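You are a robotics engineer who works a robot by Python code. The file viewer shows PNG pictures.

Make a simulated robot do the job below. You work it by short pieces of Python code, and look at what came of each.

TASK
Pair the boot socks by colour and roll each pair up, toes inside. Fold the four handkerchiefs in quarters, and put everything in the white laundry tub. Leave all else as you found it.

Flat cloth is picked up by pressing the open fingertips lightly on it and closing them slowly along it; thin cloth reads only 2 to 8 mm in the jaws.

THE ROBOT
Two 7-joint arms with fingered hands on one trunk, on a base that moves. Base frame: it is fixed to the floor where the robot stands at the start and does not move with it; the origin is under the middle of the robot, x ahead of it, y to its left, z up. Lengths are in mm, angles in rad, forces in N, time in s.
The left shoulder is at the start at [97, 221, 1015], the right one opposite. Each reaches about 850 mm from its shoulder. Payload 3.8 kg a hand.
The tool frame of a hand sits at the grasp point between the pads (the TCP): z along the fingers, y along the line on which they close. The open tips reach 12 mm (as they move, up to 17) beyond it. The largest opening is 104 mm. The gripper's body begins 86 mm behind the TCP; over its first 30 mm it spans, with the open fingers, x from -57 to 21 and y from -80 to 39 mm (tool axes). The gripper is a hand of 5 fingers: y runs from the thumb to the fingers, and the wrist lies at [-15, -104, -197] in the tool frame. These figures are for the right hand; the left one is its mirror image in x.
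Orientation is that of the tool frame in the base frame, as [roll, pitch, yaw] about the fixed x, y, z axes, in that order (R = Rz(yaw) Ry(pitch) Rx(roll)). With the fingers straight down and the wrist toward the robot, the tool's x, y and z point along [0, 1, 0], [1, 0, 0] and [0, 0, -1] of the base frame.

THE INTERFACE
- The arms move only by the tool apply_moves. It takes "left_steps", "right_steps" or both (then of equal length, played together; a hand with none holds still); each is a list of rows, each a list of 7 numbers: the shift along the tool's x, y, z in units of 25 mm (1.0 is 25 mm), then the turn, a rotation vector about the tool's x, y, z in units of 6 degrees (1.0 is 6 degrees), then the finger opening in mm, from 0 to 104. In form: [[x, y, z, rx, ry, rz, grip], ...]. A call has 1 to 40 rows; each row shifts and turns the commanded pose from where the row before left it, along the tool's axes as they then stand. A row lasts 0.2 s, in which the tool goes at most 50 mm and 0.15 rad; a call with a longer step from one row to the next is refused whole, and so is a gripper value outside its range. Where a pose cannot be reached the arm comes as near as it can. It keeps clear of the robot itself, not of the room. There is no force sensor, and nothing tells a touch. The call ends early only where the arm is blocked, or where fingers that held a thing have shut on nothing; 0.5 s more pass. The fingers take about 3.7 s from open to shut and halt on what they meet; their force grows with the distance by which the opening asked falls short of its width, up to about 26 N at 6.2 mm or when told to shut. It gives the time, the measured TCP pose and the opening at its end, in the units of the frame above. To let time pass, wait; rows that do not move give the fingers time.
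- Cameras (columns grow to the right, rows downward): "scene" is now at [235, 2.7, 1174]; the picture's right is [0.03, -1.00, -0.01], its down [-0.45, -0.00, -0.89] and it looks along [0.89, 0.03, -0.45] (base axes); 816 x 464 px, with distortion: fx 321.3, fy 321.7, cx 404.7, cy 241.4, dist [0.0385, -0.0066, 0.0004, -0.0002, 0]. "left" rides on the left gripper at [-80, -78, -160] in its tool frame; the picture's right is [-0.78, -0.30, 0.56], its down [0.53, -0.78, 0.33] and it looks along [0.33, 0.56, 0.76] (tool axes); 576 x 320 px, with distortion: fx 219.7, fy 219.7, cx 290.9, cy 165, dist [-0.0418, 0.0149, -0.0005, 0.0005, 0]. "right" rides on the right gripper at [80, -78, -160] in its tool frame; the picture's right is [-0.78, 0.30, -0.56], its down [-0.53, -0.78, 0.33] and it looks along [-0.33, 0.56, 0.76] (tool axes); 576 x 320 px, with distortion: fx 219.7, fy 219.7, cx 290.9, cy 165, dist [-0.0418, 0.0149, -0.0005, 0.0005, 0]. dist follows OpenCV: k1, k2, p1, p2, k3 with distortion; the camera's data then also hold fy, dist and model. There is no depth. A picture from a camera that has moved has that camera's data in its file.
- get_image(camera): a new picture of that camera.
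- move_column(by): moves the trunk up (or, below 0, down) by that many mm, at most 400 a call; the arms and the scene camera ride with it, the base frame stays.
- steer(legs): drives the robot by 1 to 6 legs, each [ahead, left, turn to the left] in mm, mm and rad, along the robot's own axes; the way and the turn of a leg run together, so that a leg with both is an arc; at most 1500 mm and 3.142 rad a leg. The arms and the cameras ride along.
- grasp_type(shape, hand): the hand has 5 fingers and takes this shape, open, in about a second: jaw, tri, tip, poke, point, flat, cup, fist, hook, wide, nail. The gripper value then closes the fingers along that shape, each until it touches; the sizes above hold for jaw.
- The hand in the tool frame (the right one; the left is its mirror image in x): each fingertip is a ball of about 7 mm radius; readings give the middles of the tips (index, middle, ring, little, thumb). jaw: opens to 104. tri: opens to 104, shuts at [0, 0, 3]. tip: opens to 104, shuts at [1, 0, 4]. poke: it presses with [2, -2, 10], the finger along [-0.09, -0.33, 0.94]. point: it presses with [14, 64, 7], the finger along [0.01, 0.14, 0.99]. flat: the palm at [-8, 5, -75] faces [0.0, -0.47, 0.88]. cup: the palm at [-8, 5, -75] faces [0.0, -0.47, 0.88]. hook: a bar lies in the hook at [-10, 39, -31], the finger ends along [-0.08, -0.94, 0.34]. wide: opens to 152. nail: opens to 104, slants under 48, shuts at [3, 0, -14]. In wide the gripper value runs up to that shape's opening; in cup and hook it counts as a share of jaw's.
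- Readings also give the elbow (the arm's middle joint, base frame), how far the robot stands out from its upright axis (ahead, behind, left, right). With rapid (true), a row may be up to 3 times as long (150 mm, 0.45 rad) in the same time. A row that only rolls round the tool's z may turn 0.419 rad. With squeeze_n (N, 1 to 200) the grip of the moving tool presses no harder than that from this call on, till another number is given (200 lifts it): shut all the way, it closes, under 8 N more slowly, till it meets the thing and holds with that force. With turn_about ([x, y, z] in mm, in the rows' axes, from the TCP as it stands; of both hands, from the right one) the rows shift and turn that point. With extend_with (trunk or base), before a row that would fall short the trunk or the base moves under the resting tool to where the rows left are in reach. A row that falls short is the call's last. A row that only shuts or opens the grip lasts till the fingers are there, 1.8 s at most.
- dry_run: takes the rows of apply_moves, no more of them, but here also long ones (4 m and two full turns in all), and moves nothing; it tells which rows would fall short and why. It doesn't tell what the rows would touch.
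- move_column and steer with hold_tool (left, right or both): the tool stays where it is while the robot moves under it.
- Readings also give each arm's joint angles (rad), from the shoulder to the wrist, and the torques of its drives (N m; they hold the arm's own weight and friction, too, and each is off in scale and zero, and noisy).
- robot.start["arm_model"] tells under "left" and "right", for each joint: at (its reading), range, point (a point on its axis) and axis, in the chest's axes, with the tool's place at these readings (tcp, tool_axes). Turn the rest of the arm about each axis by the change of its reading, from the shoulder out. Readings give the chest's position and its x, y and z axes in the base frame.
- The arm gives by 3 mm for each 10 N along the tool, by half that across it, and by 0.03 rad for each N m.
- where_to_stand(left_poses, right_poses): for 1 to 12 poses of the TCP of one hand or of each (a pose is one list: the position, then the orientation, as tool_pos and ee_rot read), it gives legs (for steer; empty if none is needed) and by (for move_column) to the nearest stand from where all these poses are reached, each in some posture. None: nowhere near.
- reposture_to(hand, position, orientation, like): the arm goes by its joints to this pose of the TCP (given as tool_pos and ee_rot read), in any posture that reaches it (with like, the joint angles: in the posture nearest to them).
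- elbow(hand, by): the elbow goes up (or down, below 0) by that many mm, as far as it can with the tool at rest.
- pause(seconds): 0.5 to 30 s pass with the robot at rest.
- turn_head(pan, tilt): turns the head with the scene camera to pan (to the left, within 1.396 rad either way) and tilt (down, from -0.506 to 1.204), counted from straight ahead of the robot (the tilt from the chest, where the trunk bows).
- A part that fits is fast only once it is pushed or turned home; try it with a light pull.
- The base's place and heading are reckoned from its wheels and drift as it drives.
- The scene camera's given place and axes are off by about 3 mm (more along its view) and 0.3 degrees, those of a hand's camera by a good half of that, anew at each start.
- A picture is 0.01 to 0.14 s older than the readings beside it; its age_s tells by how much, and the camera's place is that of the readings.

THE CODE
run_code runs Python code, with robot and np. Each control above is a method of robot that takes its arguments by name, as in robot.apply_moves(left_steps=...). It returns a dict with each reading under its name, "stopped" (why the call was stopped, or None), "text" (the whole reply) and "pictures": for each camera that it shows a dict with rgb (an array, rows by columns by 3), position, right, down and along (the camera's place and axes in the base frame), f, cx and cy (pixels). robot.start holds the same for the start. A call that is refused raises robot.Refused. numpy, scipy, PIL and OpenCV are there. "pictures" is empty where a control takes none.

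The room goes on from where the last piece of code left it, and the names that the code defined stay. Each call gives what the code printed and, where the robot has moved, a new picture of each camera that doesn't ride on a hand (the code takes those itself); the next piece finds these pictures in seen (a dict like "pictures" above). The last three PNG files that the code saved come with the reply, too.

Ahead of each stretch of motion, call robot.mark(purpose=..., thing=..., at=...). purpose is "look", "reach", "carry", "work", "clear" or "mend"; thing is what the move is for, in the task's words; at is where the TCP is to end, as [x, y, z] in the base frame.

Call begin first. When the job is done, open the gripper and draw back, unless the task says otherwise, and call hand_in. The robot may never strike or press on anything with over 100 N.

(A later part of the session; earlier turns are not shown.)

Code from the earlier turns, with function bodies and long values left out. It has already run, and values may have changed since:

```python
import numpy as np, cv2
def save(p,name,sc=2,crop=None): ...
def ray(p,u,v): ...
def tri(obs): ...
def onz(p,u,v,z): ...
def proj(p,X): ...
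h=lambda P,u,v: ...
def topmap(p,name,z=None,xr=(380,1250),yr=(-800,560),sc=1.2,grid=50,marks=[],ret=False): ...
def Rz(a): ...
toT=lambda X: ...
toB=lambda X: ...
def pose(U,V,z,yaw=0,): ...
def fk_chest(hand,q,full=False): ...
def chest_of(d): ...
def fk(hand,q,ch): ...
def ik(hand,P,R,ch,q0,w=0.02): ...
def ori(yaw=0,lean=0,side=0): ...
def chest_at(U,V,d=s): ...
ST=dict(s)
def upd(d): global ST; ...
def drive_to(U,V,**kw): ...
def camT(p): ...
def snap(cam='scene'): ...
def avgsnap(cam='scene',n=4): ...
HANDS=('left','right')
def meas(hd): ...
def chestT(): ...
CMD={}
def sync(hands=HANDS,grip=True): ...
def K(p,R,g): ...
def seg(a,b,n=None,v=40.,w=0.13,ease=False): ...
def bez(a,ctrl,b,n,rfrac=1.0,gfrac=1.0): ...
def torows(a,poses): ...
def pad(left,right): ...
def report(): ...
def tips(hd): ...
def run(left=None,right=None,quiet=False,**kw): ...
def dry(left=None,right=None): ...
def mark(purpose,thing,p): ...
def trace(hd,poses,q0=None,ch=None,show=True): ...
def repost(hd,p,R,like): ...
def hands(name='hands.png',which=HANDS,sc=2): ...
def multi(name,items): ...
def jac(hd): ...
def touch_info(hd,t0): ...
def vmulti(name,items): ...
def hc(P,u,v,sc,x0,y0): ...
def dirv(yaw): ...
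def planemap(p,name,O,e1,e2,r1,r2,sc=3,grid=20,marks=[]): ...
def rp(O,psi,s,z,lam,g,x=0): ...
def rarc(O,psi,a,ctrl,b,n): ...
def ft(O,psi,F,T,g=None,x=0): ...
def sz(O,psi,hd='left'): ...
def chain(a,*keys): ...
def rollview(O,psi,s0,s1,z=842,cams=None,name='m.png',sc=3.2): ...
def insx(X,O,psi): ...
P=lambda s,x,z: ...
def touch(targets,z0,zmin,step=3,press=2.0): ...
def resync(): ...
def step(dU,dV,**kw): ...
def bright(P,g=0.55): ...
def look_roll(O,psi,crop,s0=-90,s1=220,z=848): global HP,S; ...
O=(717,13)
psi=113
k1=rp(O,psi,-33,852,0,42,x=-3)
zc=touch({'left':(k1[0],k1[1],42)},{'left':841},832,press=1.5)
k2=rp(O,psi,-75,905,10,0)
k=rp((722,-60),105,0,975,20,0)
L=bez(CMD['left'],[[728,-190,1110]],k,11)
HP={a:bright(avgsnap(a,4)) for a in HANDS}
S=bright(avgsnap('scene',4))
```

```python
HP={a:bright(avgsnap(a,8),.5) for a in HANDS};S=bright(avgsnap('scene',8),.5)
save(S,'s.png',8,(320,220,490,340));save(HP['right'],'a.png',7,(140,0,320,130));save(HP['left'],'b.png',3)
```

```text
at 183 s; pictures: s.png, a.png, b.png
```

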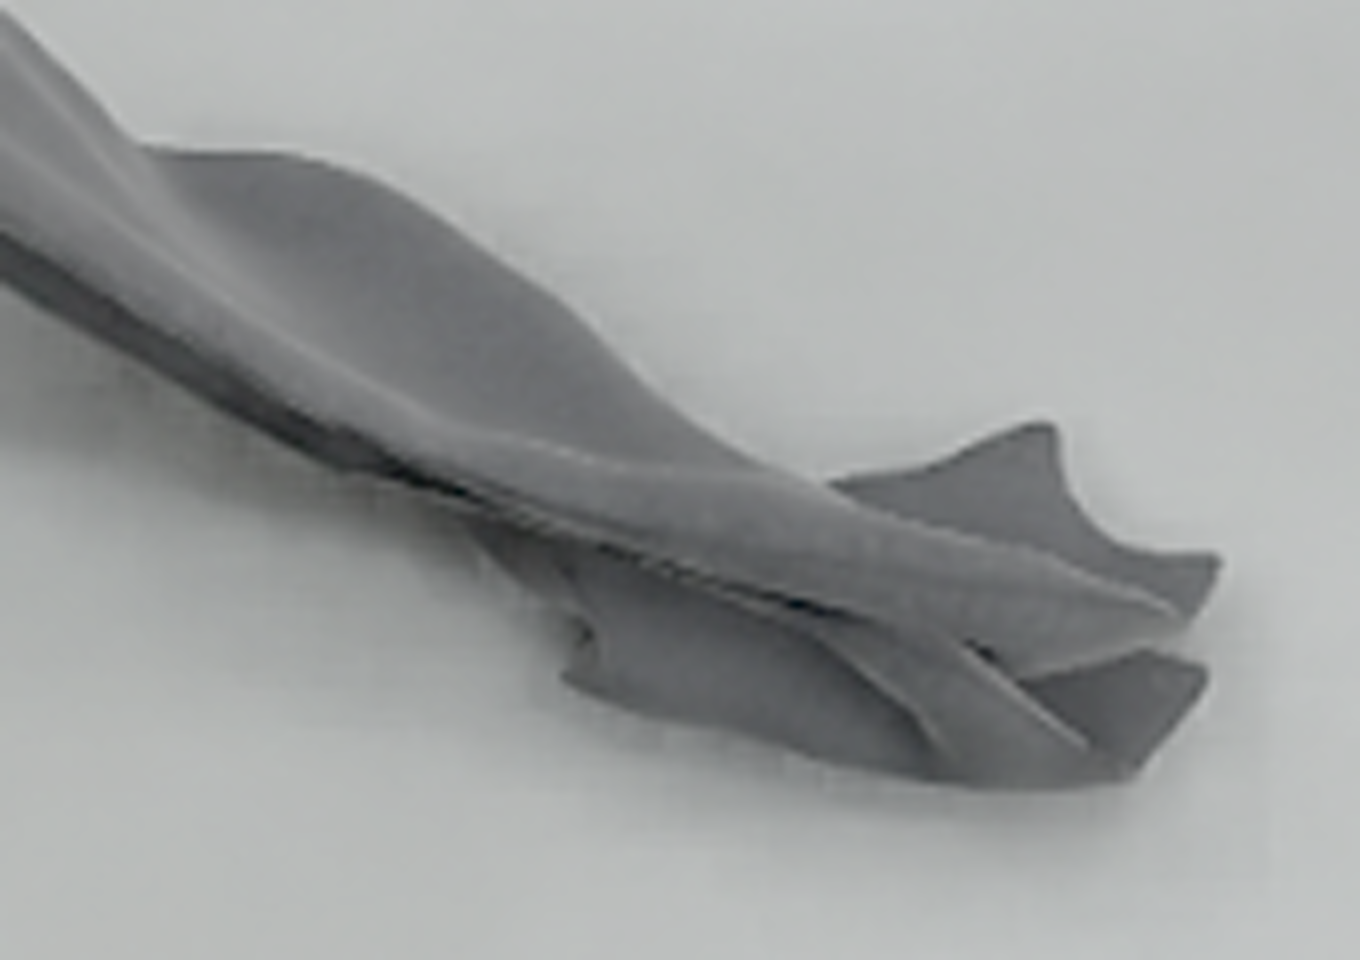

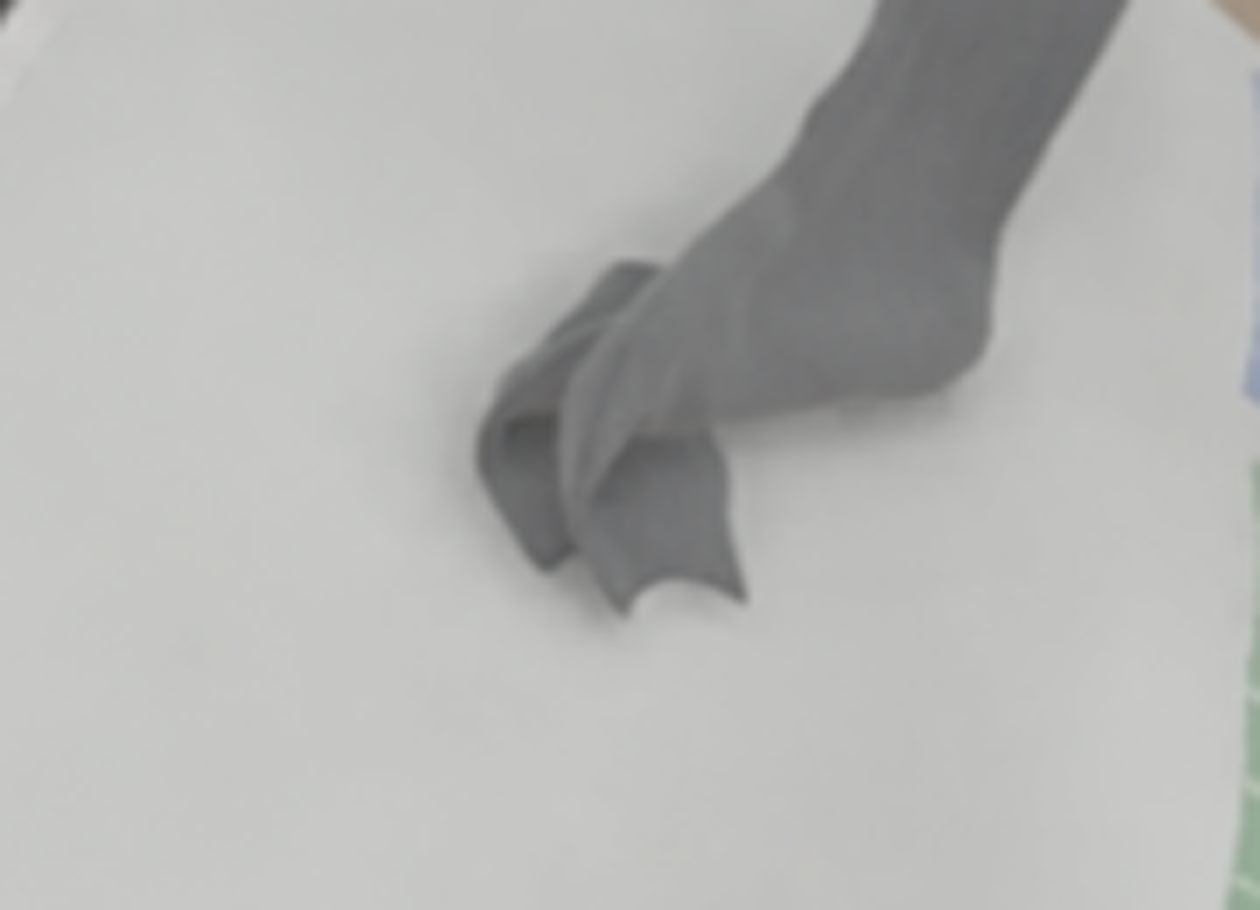

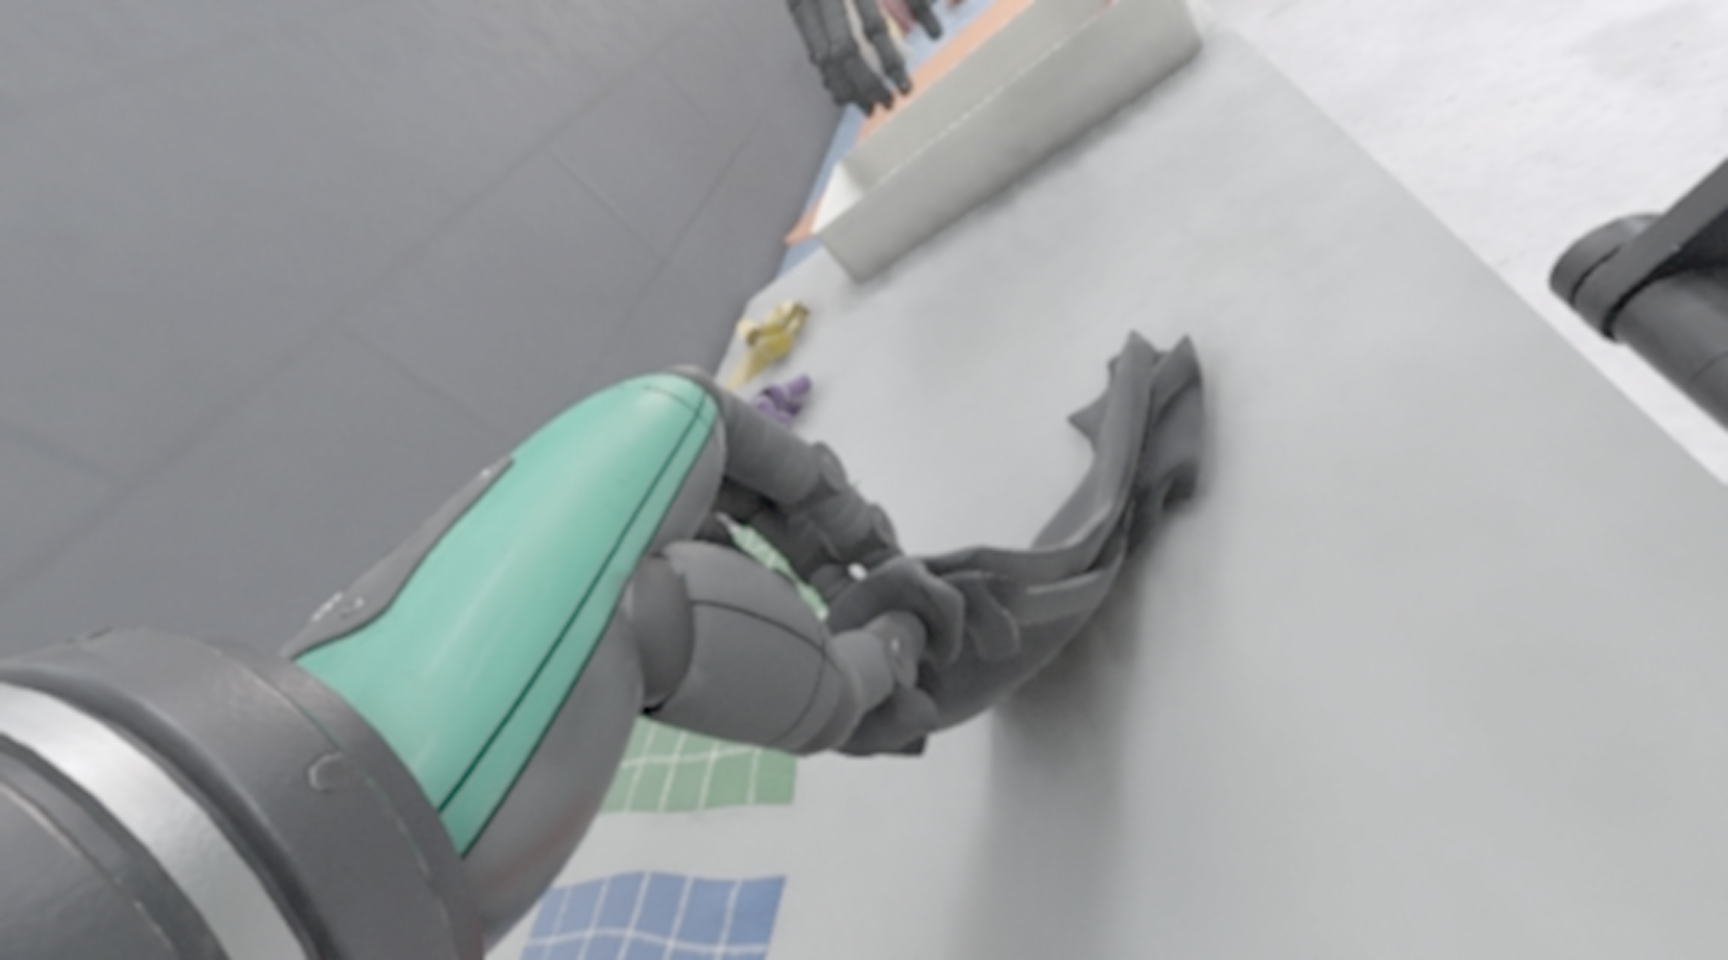

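```python
k=rp((785,-280),58,0,1165,25,0)
mark('mend','grey pair of boot socks',k[0])
L=bez(CMD['left'],[[750,-170,1120]],k,12)+[k]*3
dry(L);run(L,None)
HP={a:bright(avgsnap(a,4)) for a in HANDS};S=bright(avgsnap('scene',4));save(S,'s.png',3,(280,0,680,340));save(HP['right'],'b.png',2);save(HP['left'],'a.png',2)
```

```text
every row is in reach
left fingertips at the last pose, as now bent (base frame): [[818.0, -121.0, 1166.0], [834.0, -128.0, 1167.0], [852.0, -128.0, 1168.0], [867.0, -130.0, 1179.0], [829.0, -106.0, 1160.0]]
left p [ 786.9 -280.4 1164.5] err [ 1.9 -0.4 -0.5] rot [0.1 0.4 0.1] open 10.1 q [ 1.61  0.12 -0.83  0.99  2.12 -1.71 -1.04] elb [ 654.   27. 1147.]
right p [ 728.7 -558.9 1000.3] err [-1.3  1.1  0.3] rot [ 0.3 -0.1 -0.3] open 90.7 q [ 0.89  1.52 -0.61  1.8   2.13 -1.39 -1.06] elb [ 394. -719. 1148.]
at 186 s; pictures: scene, s.png, b.png, a.png
```

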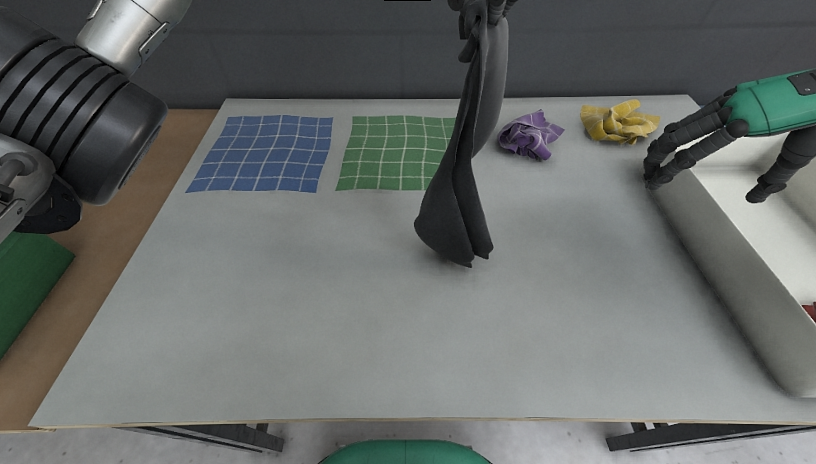

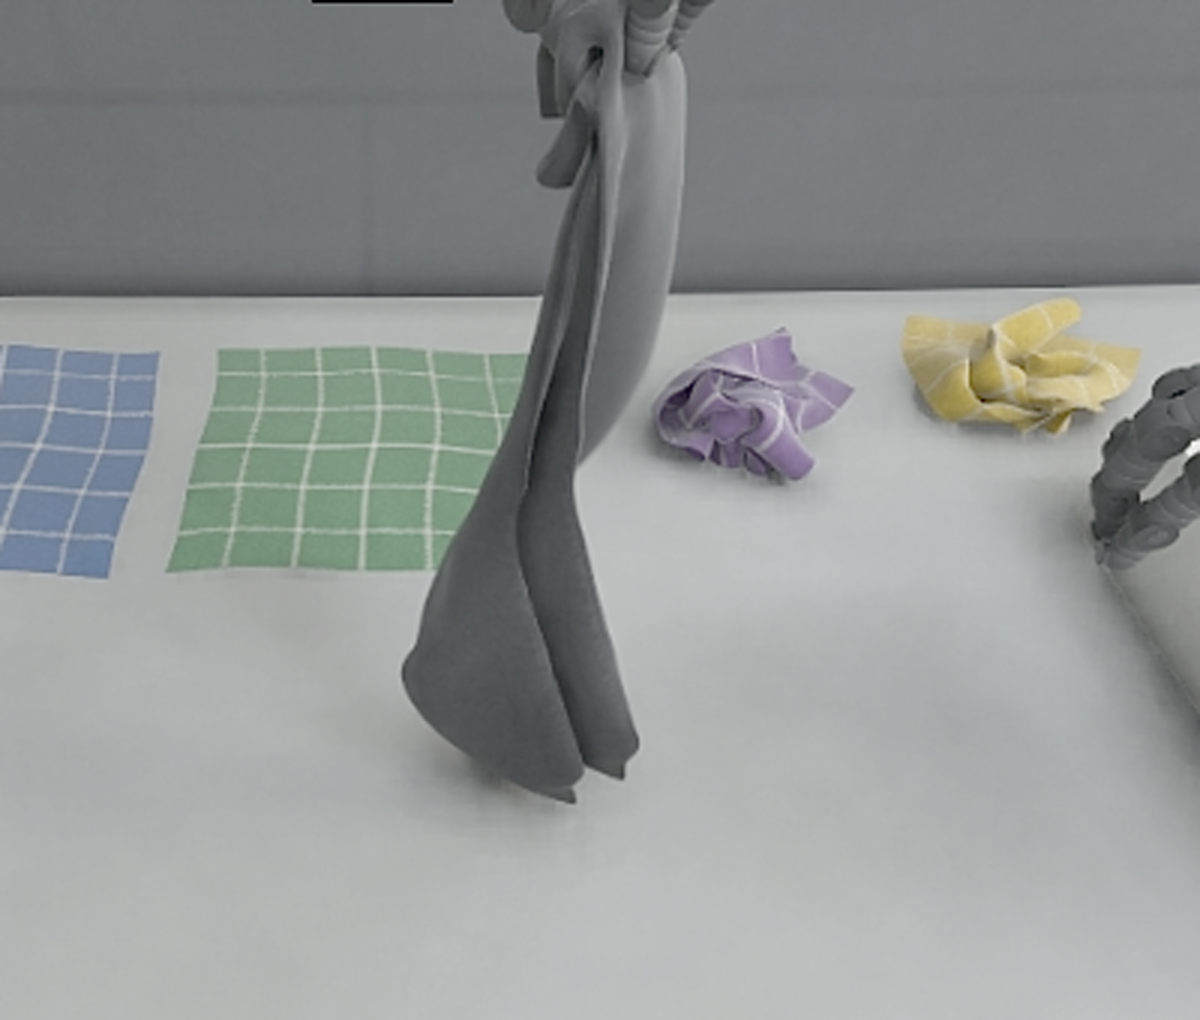

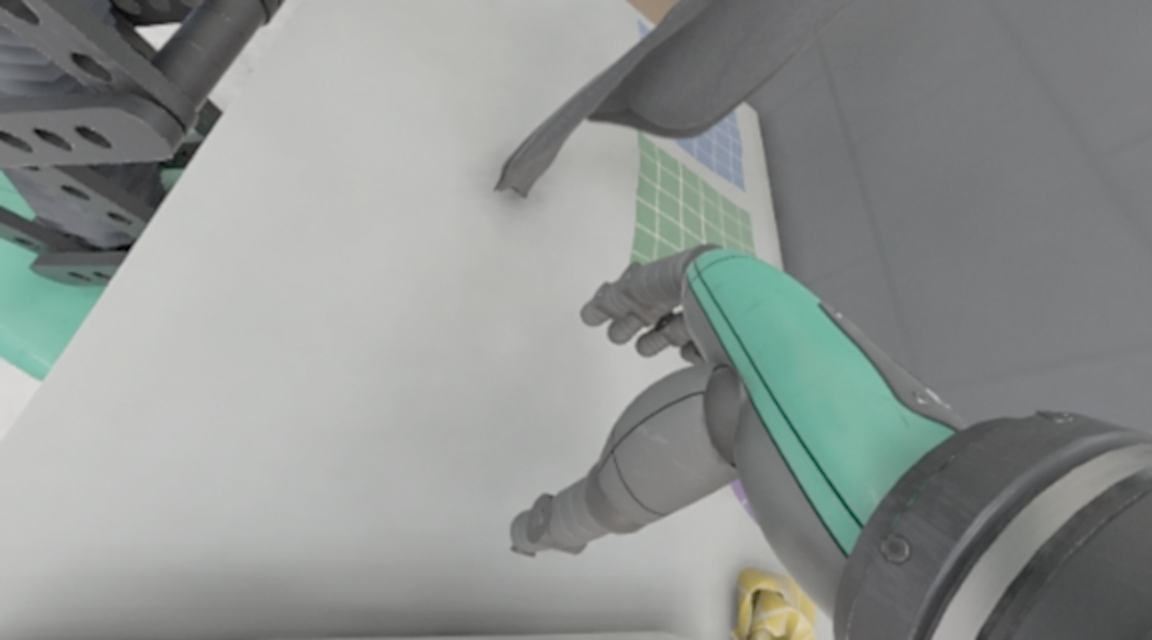

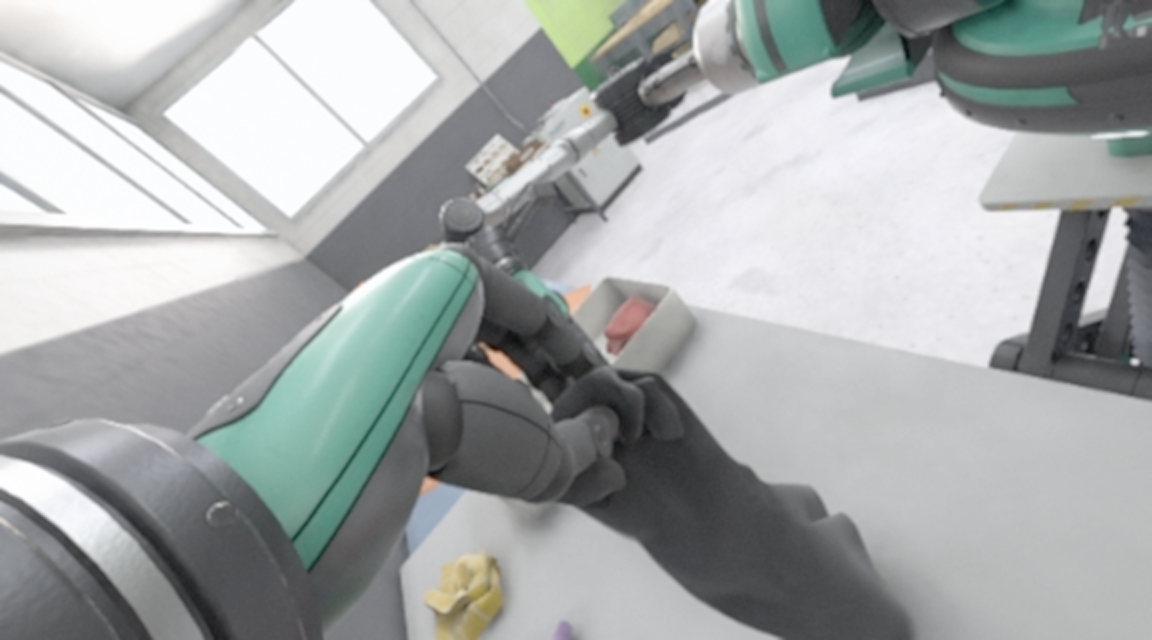

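```python
HP={a:bright(avgsnap(a,8),.5) for a in HANDS};S=bright(avgsnap('scene',8),.5)
save(S,'s.png',9,(400,170,510,280));save(HP['right'],'a.png',8,(230,0,390,120))
print(HP['right']['position'])
```

```text
[ 631.11140682 -615.74377965 1161.        ]
at 188 s; pictures: s.png, a.png
```

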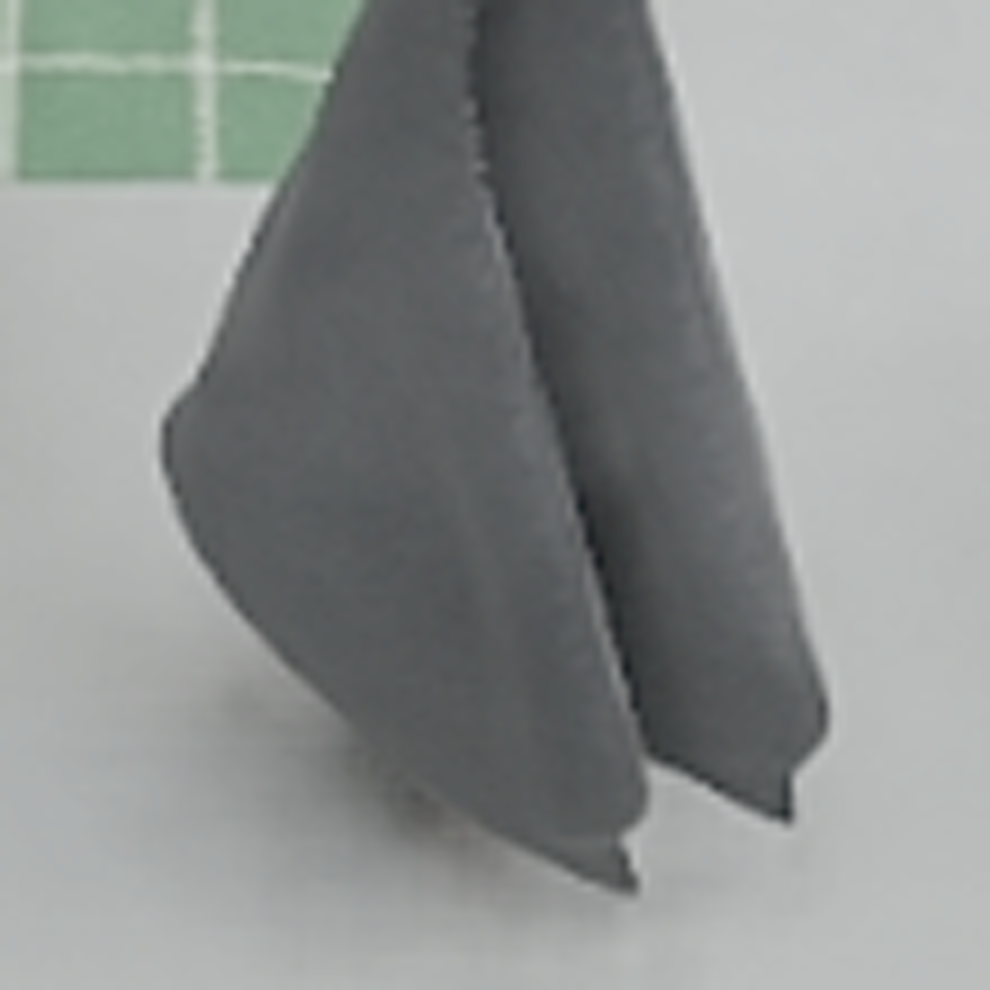

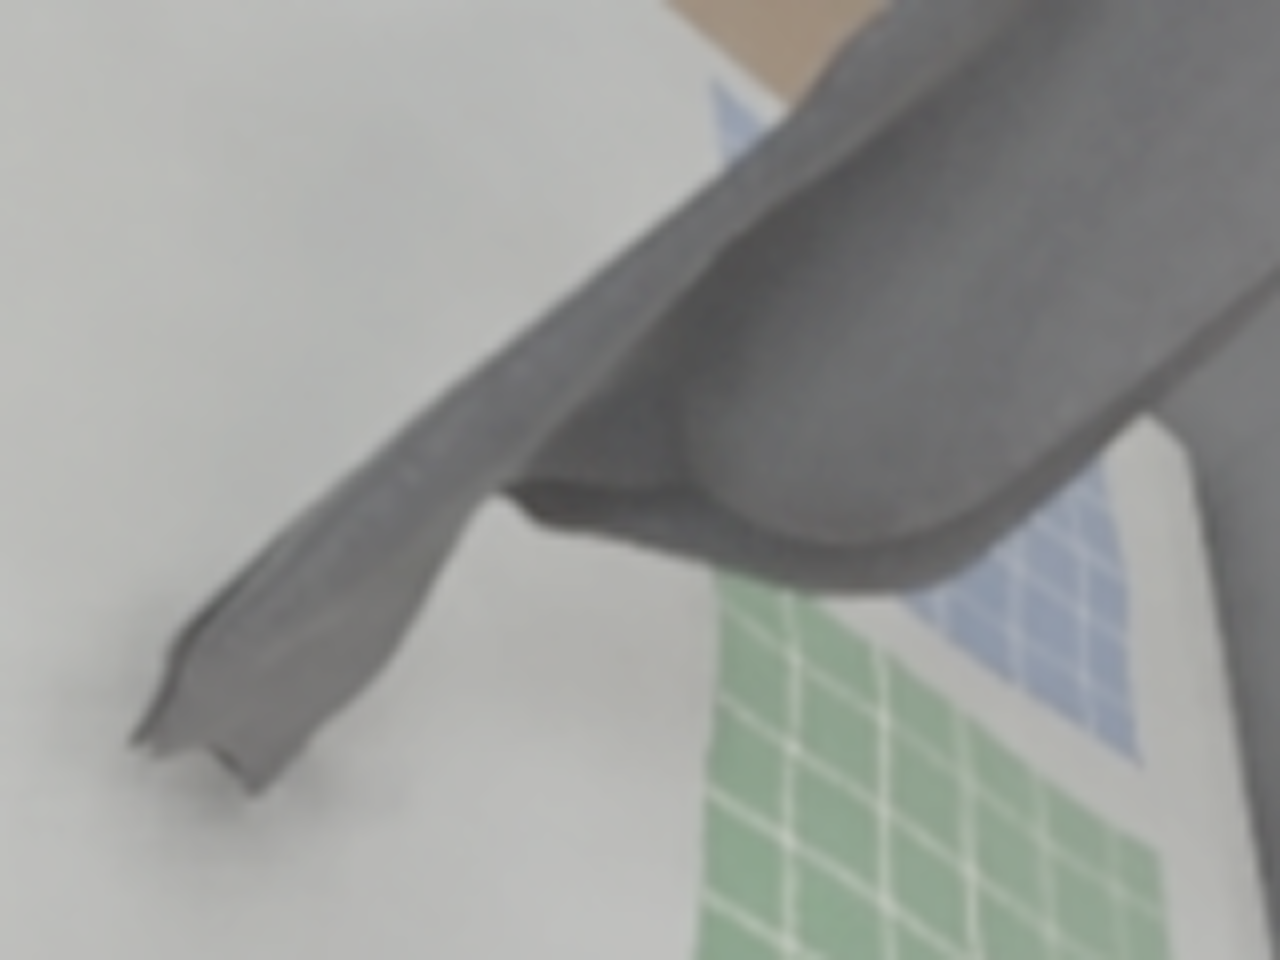

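```python
sc_=lambda u,v:hc(S,u,v,9,400,170);rc_=lambda u,v:hc(HP['right'],u,v,8,230,0)
for a in[(636,892),(790,822),(420,810),(162,440),(828,720),(648,800)]:
    for b in[(132,745),(155,755),(257,797),(500,490),(185,630),(385,670)]:
        X,e=tri([sc_(*a),rc_(*b)])
        if e[0]<4:print(a,b,X.round(),e)
print(onz(*rc_(257,797),830),onz(*sc_(420,810),828))
```

```text
(636, 892) (132, 745) [ 714. -312.  845.] [1.0, 1.0]
(636, 892) (155, 755) [ 718. -312.  843.] [1.5, 1.5]
(790, 822) (132, 745) [ 710. -334.  869.] [3.3, 3.3]
(790, 822) (155, 755) [ 713. -334.  868.] [0.9, 0.9]
(790, 822) (185, 630) [ 702. -326.  894.] [3.7, 3.7]
(420, 810) (257, 797) [ 756. -281.  813.] [1.9, 1.9]
(162, 440) (500, 490) [ 775. -229.  898.] [0.3, 0.3]
(828, 720) (257, 797) [ 733. -342.  876.] [2.1, 2.1]
(828, 720) (185, 630) [ 706. -332.  904.] [3.4, 3.4]
(648, 800) (185, 630) [ 710. -308.  880.] [0.8, 0.8]
[ 751.33667198 -295.69105432  830.        ] [ 743.5838343  -278.52465743  828.        ]
at 188 s; pictures: none, as the robot has not moved
```

```python
k=rp((722,-150),112,0,1055,25,0)
mark('mend','grey pair of boot socks',k[0])
L=bez(CMD['left'],[[745,-220,1125]],k,10)
run(L,None)
HP={a:bright(avgsnap(a,6),.5) for a in HANDS};S=bright(avgsnap('scene',6),.5)
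save(S,'s.png',5,(280,80,520,320));save(HP['right'],'a.png',6,(160,0,360,140))
```

```text
left p [ 723.2 -150.9 1055.3] err [ 1.2 -0.9  0.3] rot [ 0.1  0.3 -0. ] open 10.1 q [ 1.    1.12 -0.69  2.28  1.68 -0.87 -0.19] elb [ 488.  268. 1077.]
right p [ 728.3 -559.3 1000.4] err [-1.7  0.7  0.4] rot [ 0.3 -0.1 -0.4] open 90.7 q [ 0.89  1.52 -0.61  1.8   2.13 -1.39 -1.06] elb [ 393. -719. 1148.]
at 191 s; pictures: scene, s.png, a.png
```

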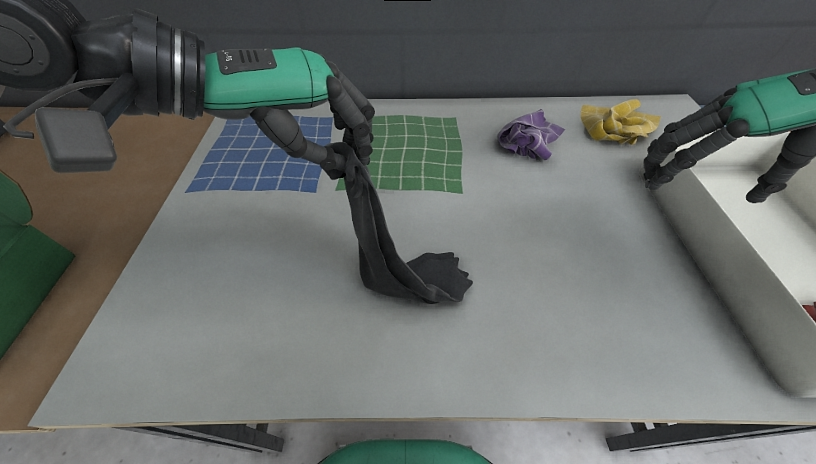

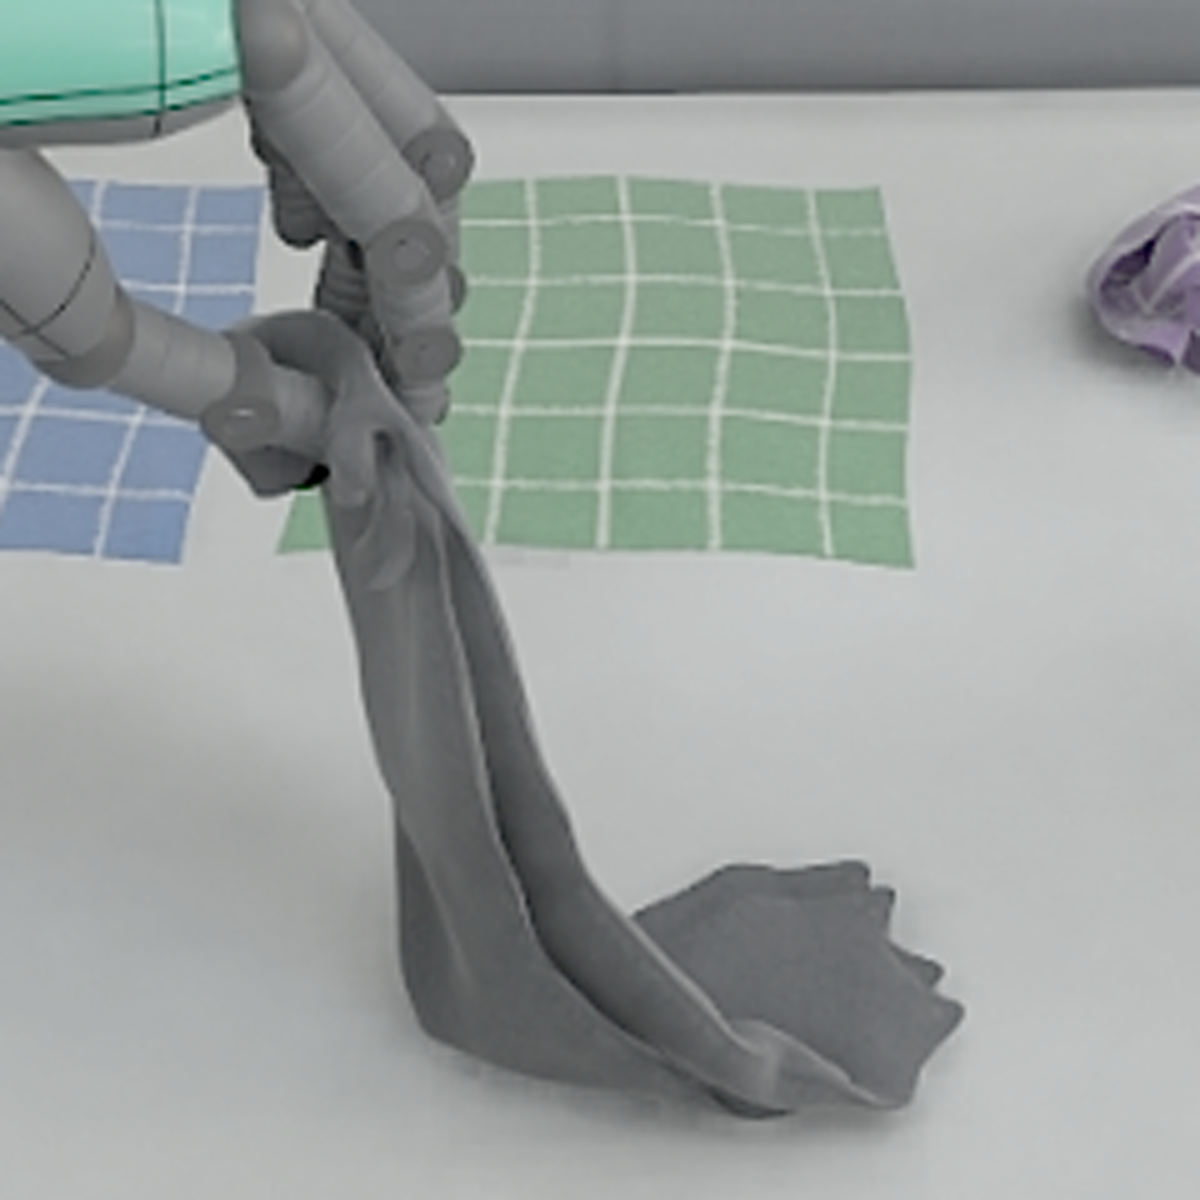

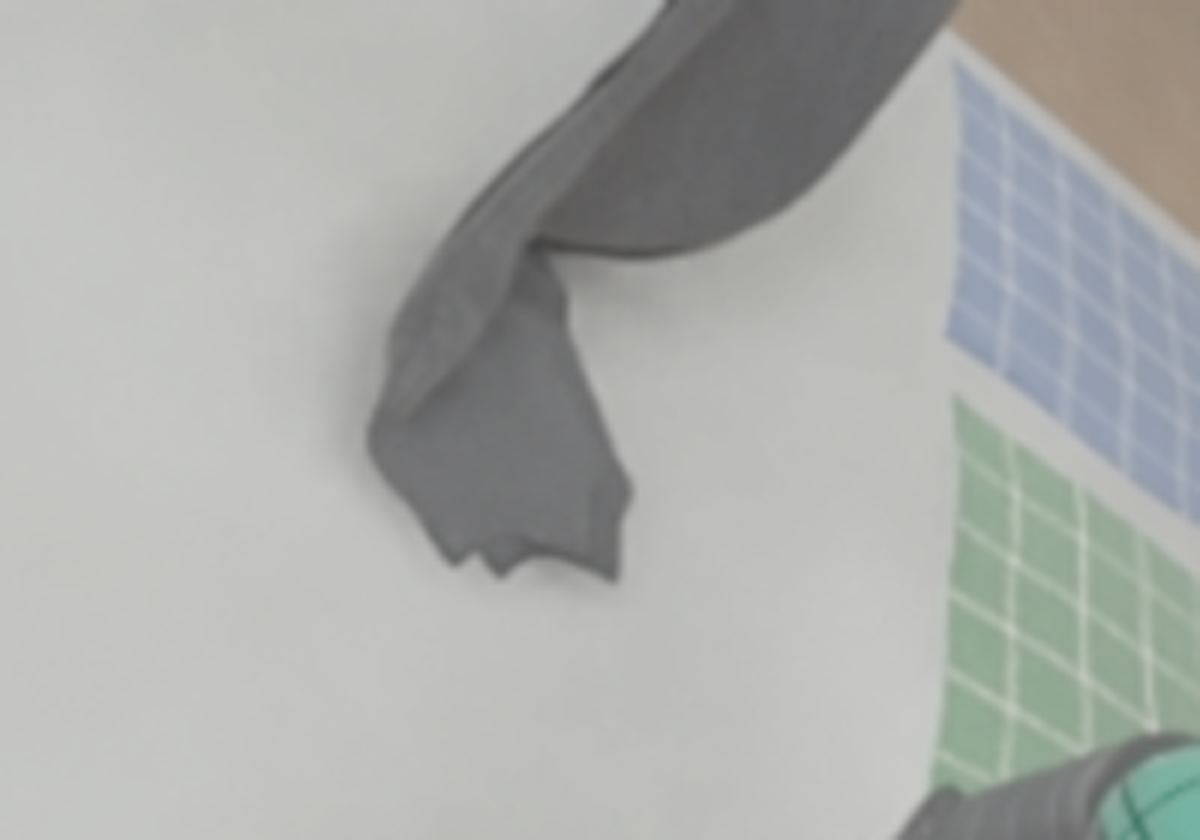

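```python
kw=dict(z=831,xr=(640,820),yr=(-370,-150),sc=3.5)
multi('m.png',[(S,kw),(HP['right'],kw)])
trace('right',[K([735,-290,900],ori(120),30),K([735,-290,840],ori(120),30),K([690,-320,880],ori(62),30),K([715,-280,860],ori(62,-55),30)])
```

```text
[ 735. -290.  900.] e 0 0 q [ 1.14  0.7  -1.02  1.72  1.78 -1.55 -1.18] margin 0.46 elbow [ 567. -598. 1039.]
[ 735. -290.  840.] e 0 0 q [ 1.06  0.69 -1.07  1.67  1.71 -1.47 -1.28] margin 0.54 elbow [ 557. -595. 1020.]
[ 690. -320.  880.] e 0 0 q [ 0.78  1.13 -0.86  2.31  1.25 -1.04 -0.08] margin 0.21 elbow [ 458. -683. 1050.]
[ 715. -280.  860.] e 0 0 q [ 1.26  0.3  -1.31  1.54  1.17 -1.99  0.08] margin 0.02 elbow [ 620. -487. 1038.]
at 191 s; pictures: m.png
```

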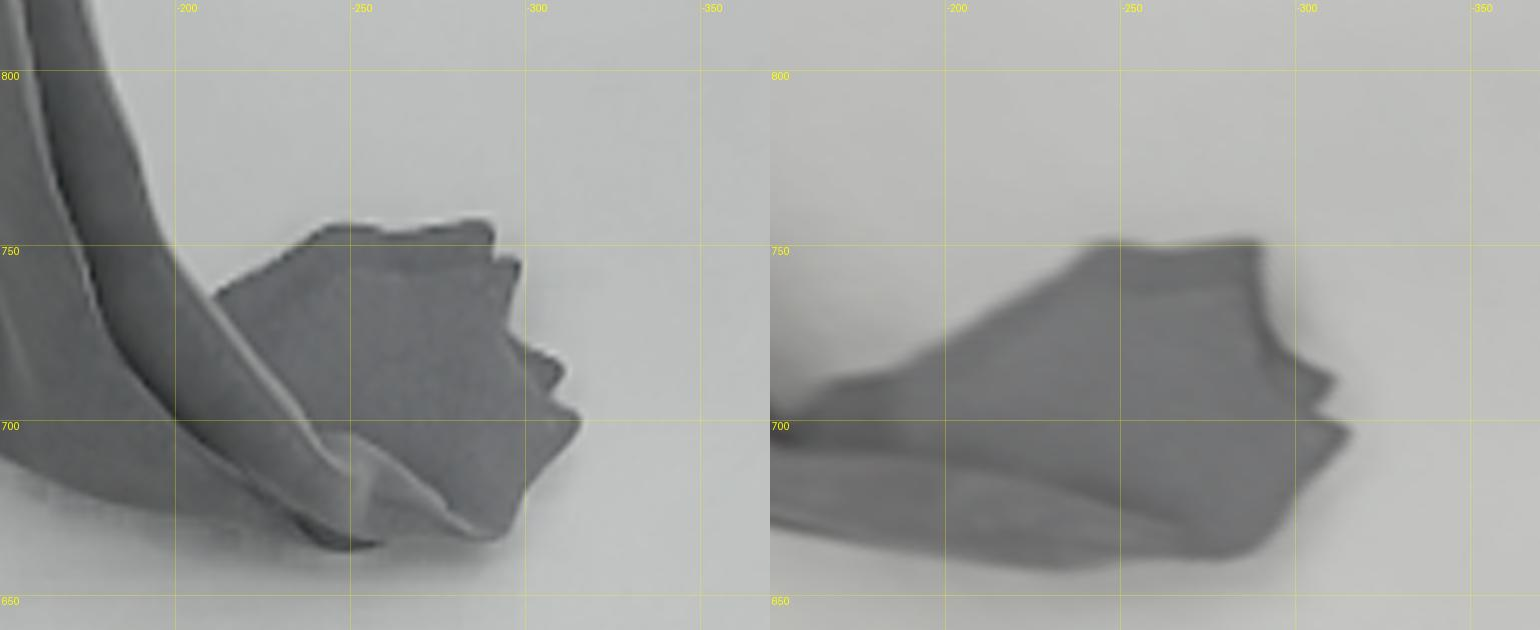

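```python
pr=np.array([713,-277,0.]);Rr0=ori(116)
mark('mend','grey pair of boot socks',pr+[0,0,838])
k1=K(pr+[0,0,848],Rr0,28)
R_=bez(CMD['right'],[pr+[5,-30,950]],k1,13,rfrac=.8,gfrac=.9)
dry(None,R_);run(None,R_+[k1],quiet=True)
zc=touch({'right':(pr,Rr0,28)},{'right':839},828,press=1.8);print(zc)
HP={'right':bright(avgsnap('right',4),.5)};save(HP['right'],'a.png',5,(180,100,400,300))
k=K(pr+[0,0,zc['right']-3],Rr0,0)
run(None,seg(CMD['right'],k,7)+[k]*2,squeeze_n=8)
print(ST['right_fingertips'])
HP={'right':bright(avgsnap('right',4),.5)};save(HP['right'],'b.png',5,(180,100,400,300))
```

```text
every row is in reach
right fingertips at the last pose, as now bent (base frame): [[718.0, -86.0, 845.0], [731.0, -76.0, 845.0], [744.0, -64.0, 849.0], [757.0, -56.0, 865.0], [787.0, -165.0, 846.0]]
right 839 1.4; right 837 2.3; 
{'right': np.float64(839.9)}
left p [ 723.4 -150.8 1055. ] err [ 1.4 -0.8  0. ] rot [ 0.1  0.3 -0.1] open 10.1 q [ 1.    1.11 -0.69  2.28  1.68 -0.87 -0.2 ] elb [ 488.  268. 1077.]
right p [ 712.7 -275.6  839.4] err [-0.3  1.4  2.5] rot [0.2 0.1 0. ] open 13.7 q [ 0.97  0.7  -1.    1.79  1.64 -1.43 -1.14] elb [ 543. -599. 1005.]
[[4.8, 11.1, 3.2], [-11.0, 11.7, 2.9], [-27.4, 10.0, 0.3], [-41.3, 12.2, -13.1], [0.2, -4.3, -0.1]]
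at 198 s; pictures: scene, a.png, b.png
```

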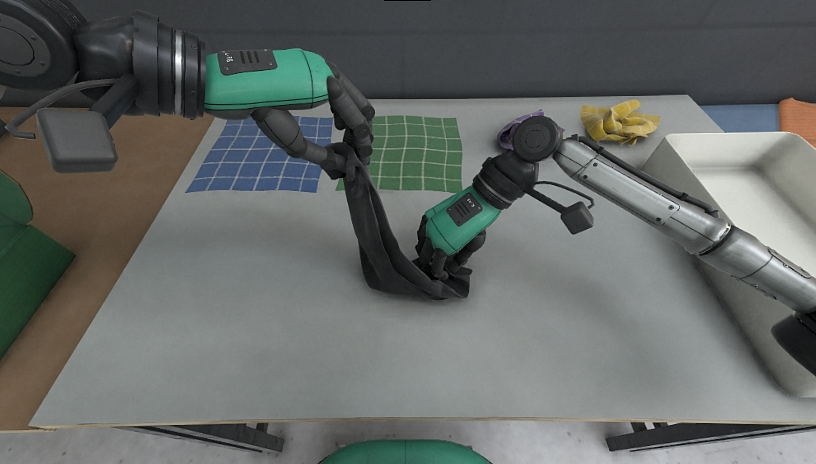

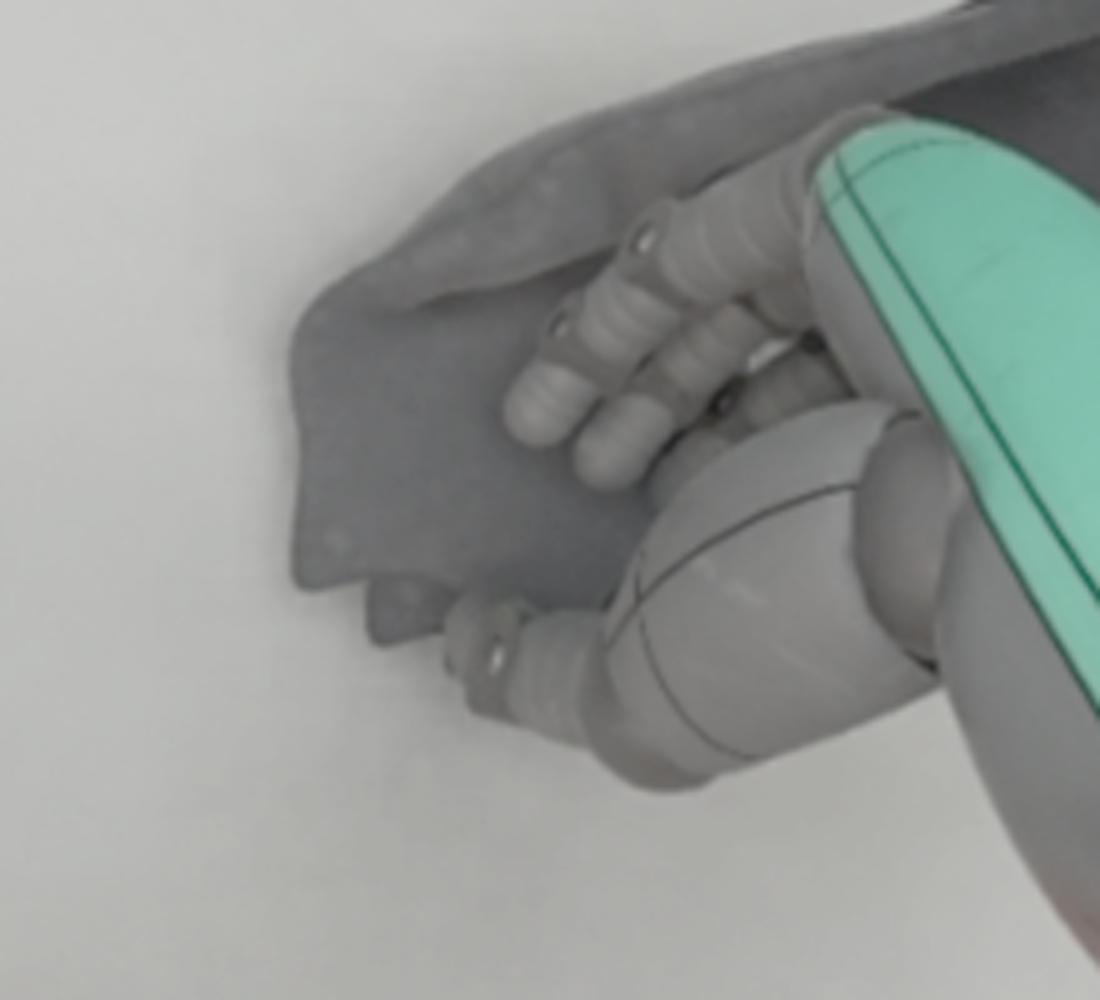

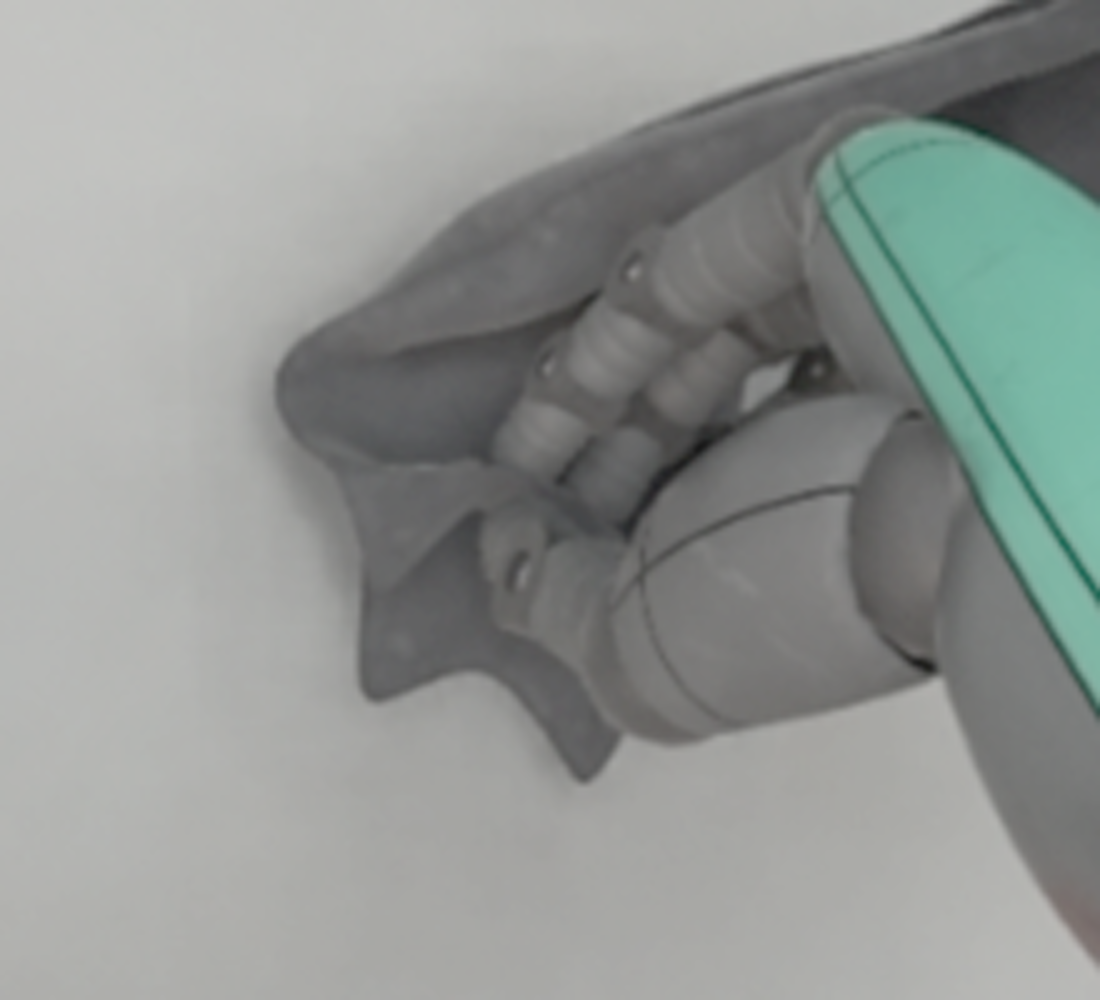

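```python
pr=np.array([714,-278,0.]);Rr0=ori(116,4)
k1=K(pr+[0,0,856],Rr0,42);k2=K(pr+[0,0,836],Rr0,42)
run(None,chain(CMD['right'],(K(pr+[0,0,846],Rr0,26),4),(k1,3),(k2,3))+[k2])
HP={'right':bright(avgsnap('right',4),.5)};save(HP['right'],'a.png',5,(180,100,400,300))
print(tips('right').round(1))
```

```text
left p [ 723.  -150.9 1055.1] err [ 1.  -0.9  0.1] rot [ 0.1  0.2 -0.1] open 10.1 q [ 1.    1.11 -0.69  2.28  1.68 -0.87 -0.2 ] elb [ 488.  268. 1077.]
right p [ 714.1 -277.7  839.7] err [0.1 0.3 3.7] rot [-0.1 -0.4 -0.1] open 41.0 q [ 0.94  0.71 -0.97  1.76  1.69 -1.43 -1.2 ] elb [ 539. -601. 1002.]
[[ 696.5 -255.4  837.4]
 [ 711.9 -246.8  838. ]
 [ 727.2 -240.1  841.6]
 [ 740.3 -232.5  853.8]
 [ 726.6 -304.1  834.5]]
at 200 s; pictures: scene, a.png
```

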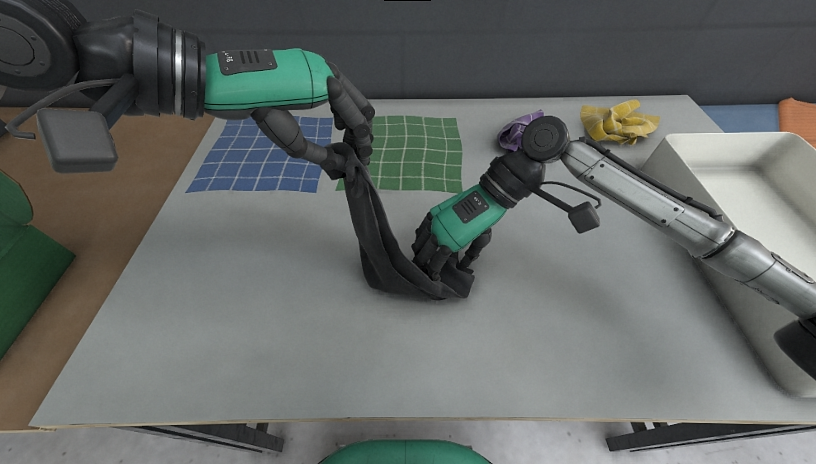

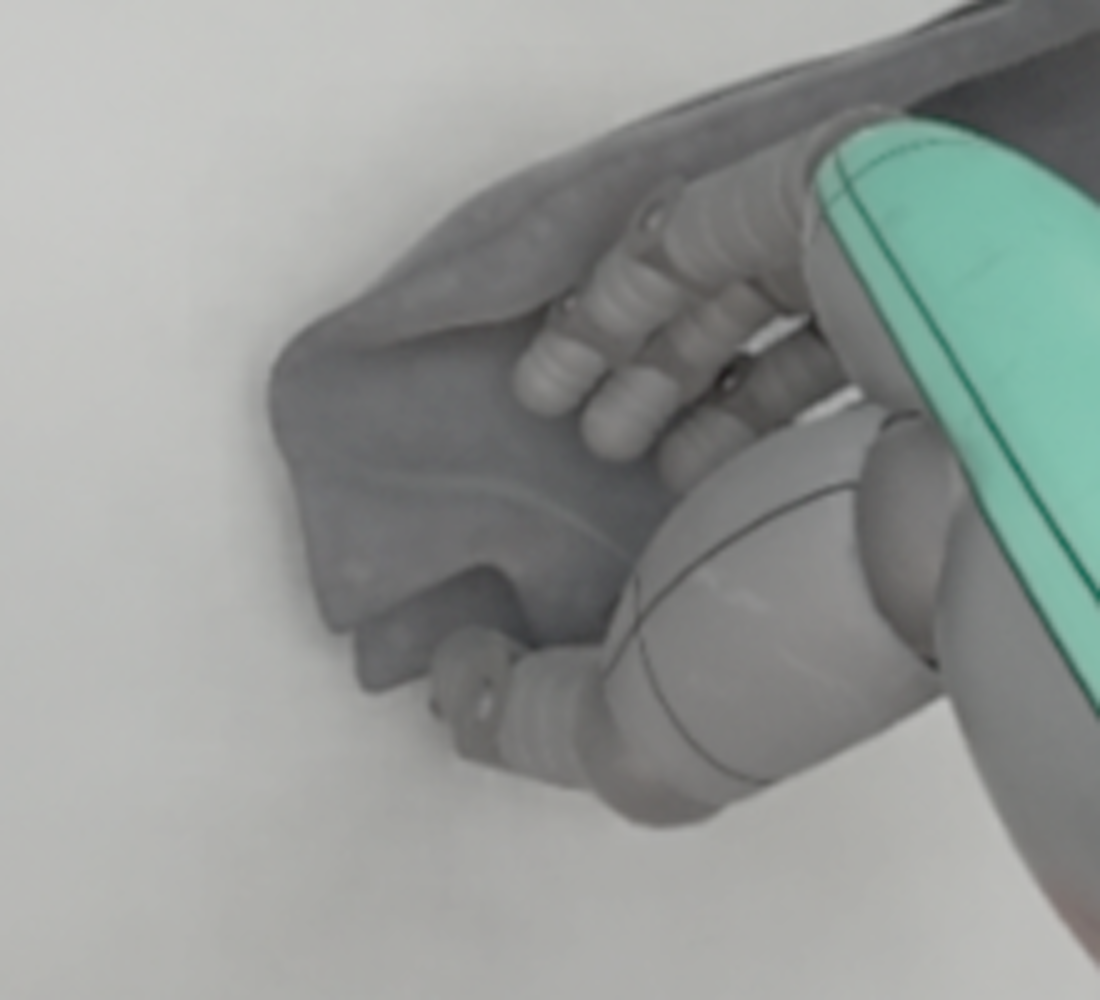

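```python
report()
print(CMD)
P=avgsnap('scene',3)
save(P,'a.png',2)
hands('b.png')
```

```text
left p [ 723.  -150.9 1055.1] err [ 1.  -0.9  0.1] rot [ 0.1  0.2 -0.1] open 10.1 q [ 1.    1.11 -0.69  2.28  1.68 -0.87 -0.2 ] elb [ 488.  268. 1077.]
right p [ 714.1 -277.7  839.7] err [0.1 0.3 3.7] rot [-0.1 -0.4 -0.1] open 41.0 q [ 0.94  0.71 -0.97  1.76  1.69 -1.43 -1.2 ] elb [ 539. -601. 1002.]
{'left': (array([ 722., -150., 1055.]), array([[ 9.27183855e-01,  3.39508873e-01,  1.58315587e-01],
       [ 3.74606593e-01, -8.40313947e-01, -3.91844829e-01],
       [ 4.88759533e-17,  4.22618262e-01, -9.06307787e-01]]), 0.0), 'right': (array([ 714., -278.,  836.]), array([[-0.89879405, -0.4373033 , -0.03057923],
       [-0.43837115,  0.89660463,  0.0626967 ],
       [ 0.        ,  0.06975647, -0.99756405]]), 42.0)}
at 200 s; pictures: a.png, b.png
```

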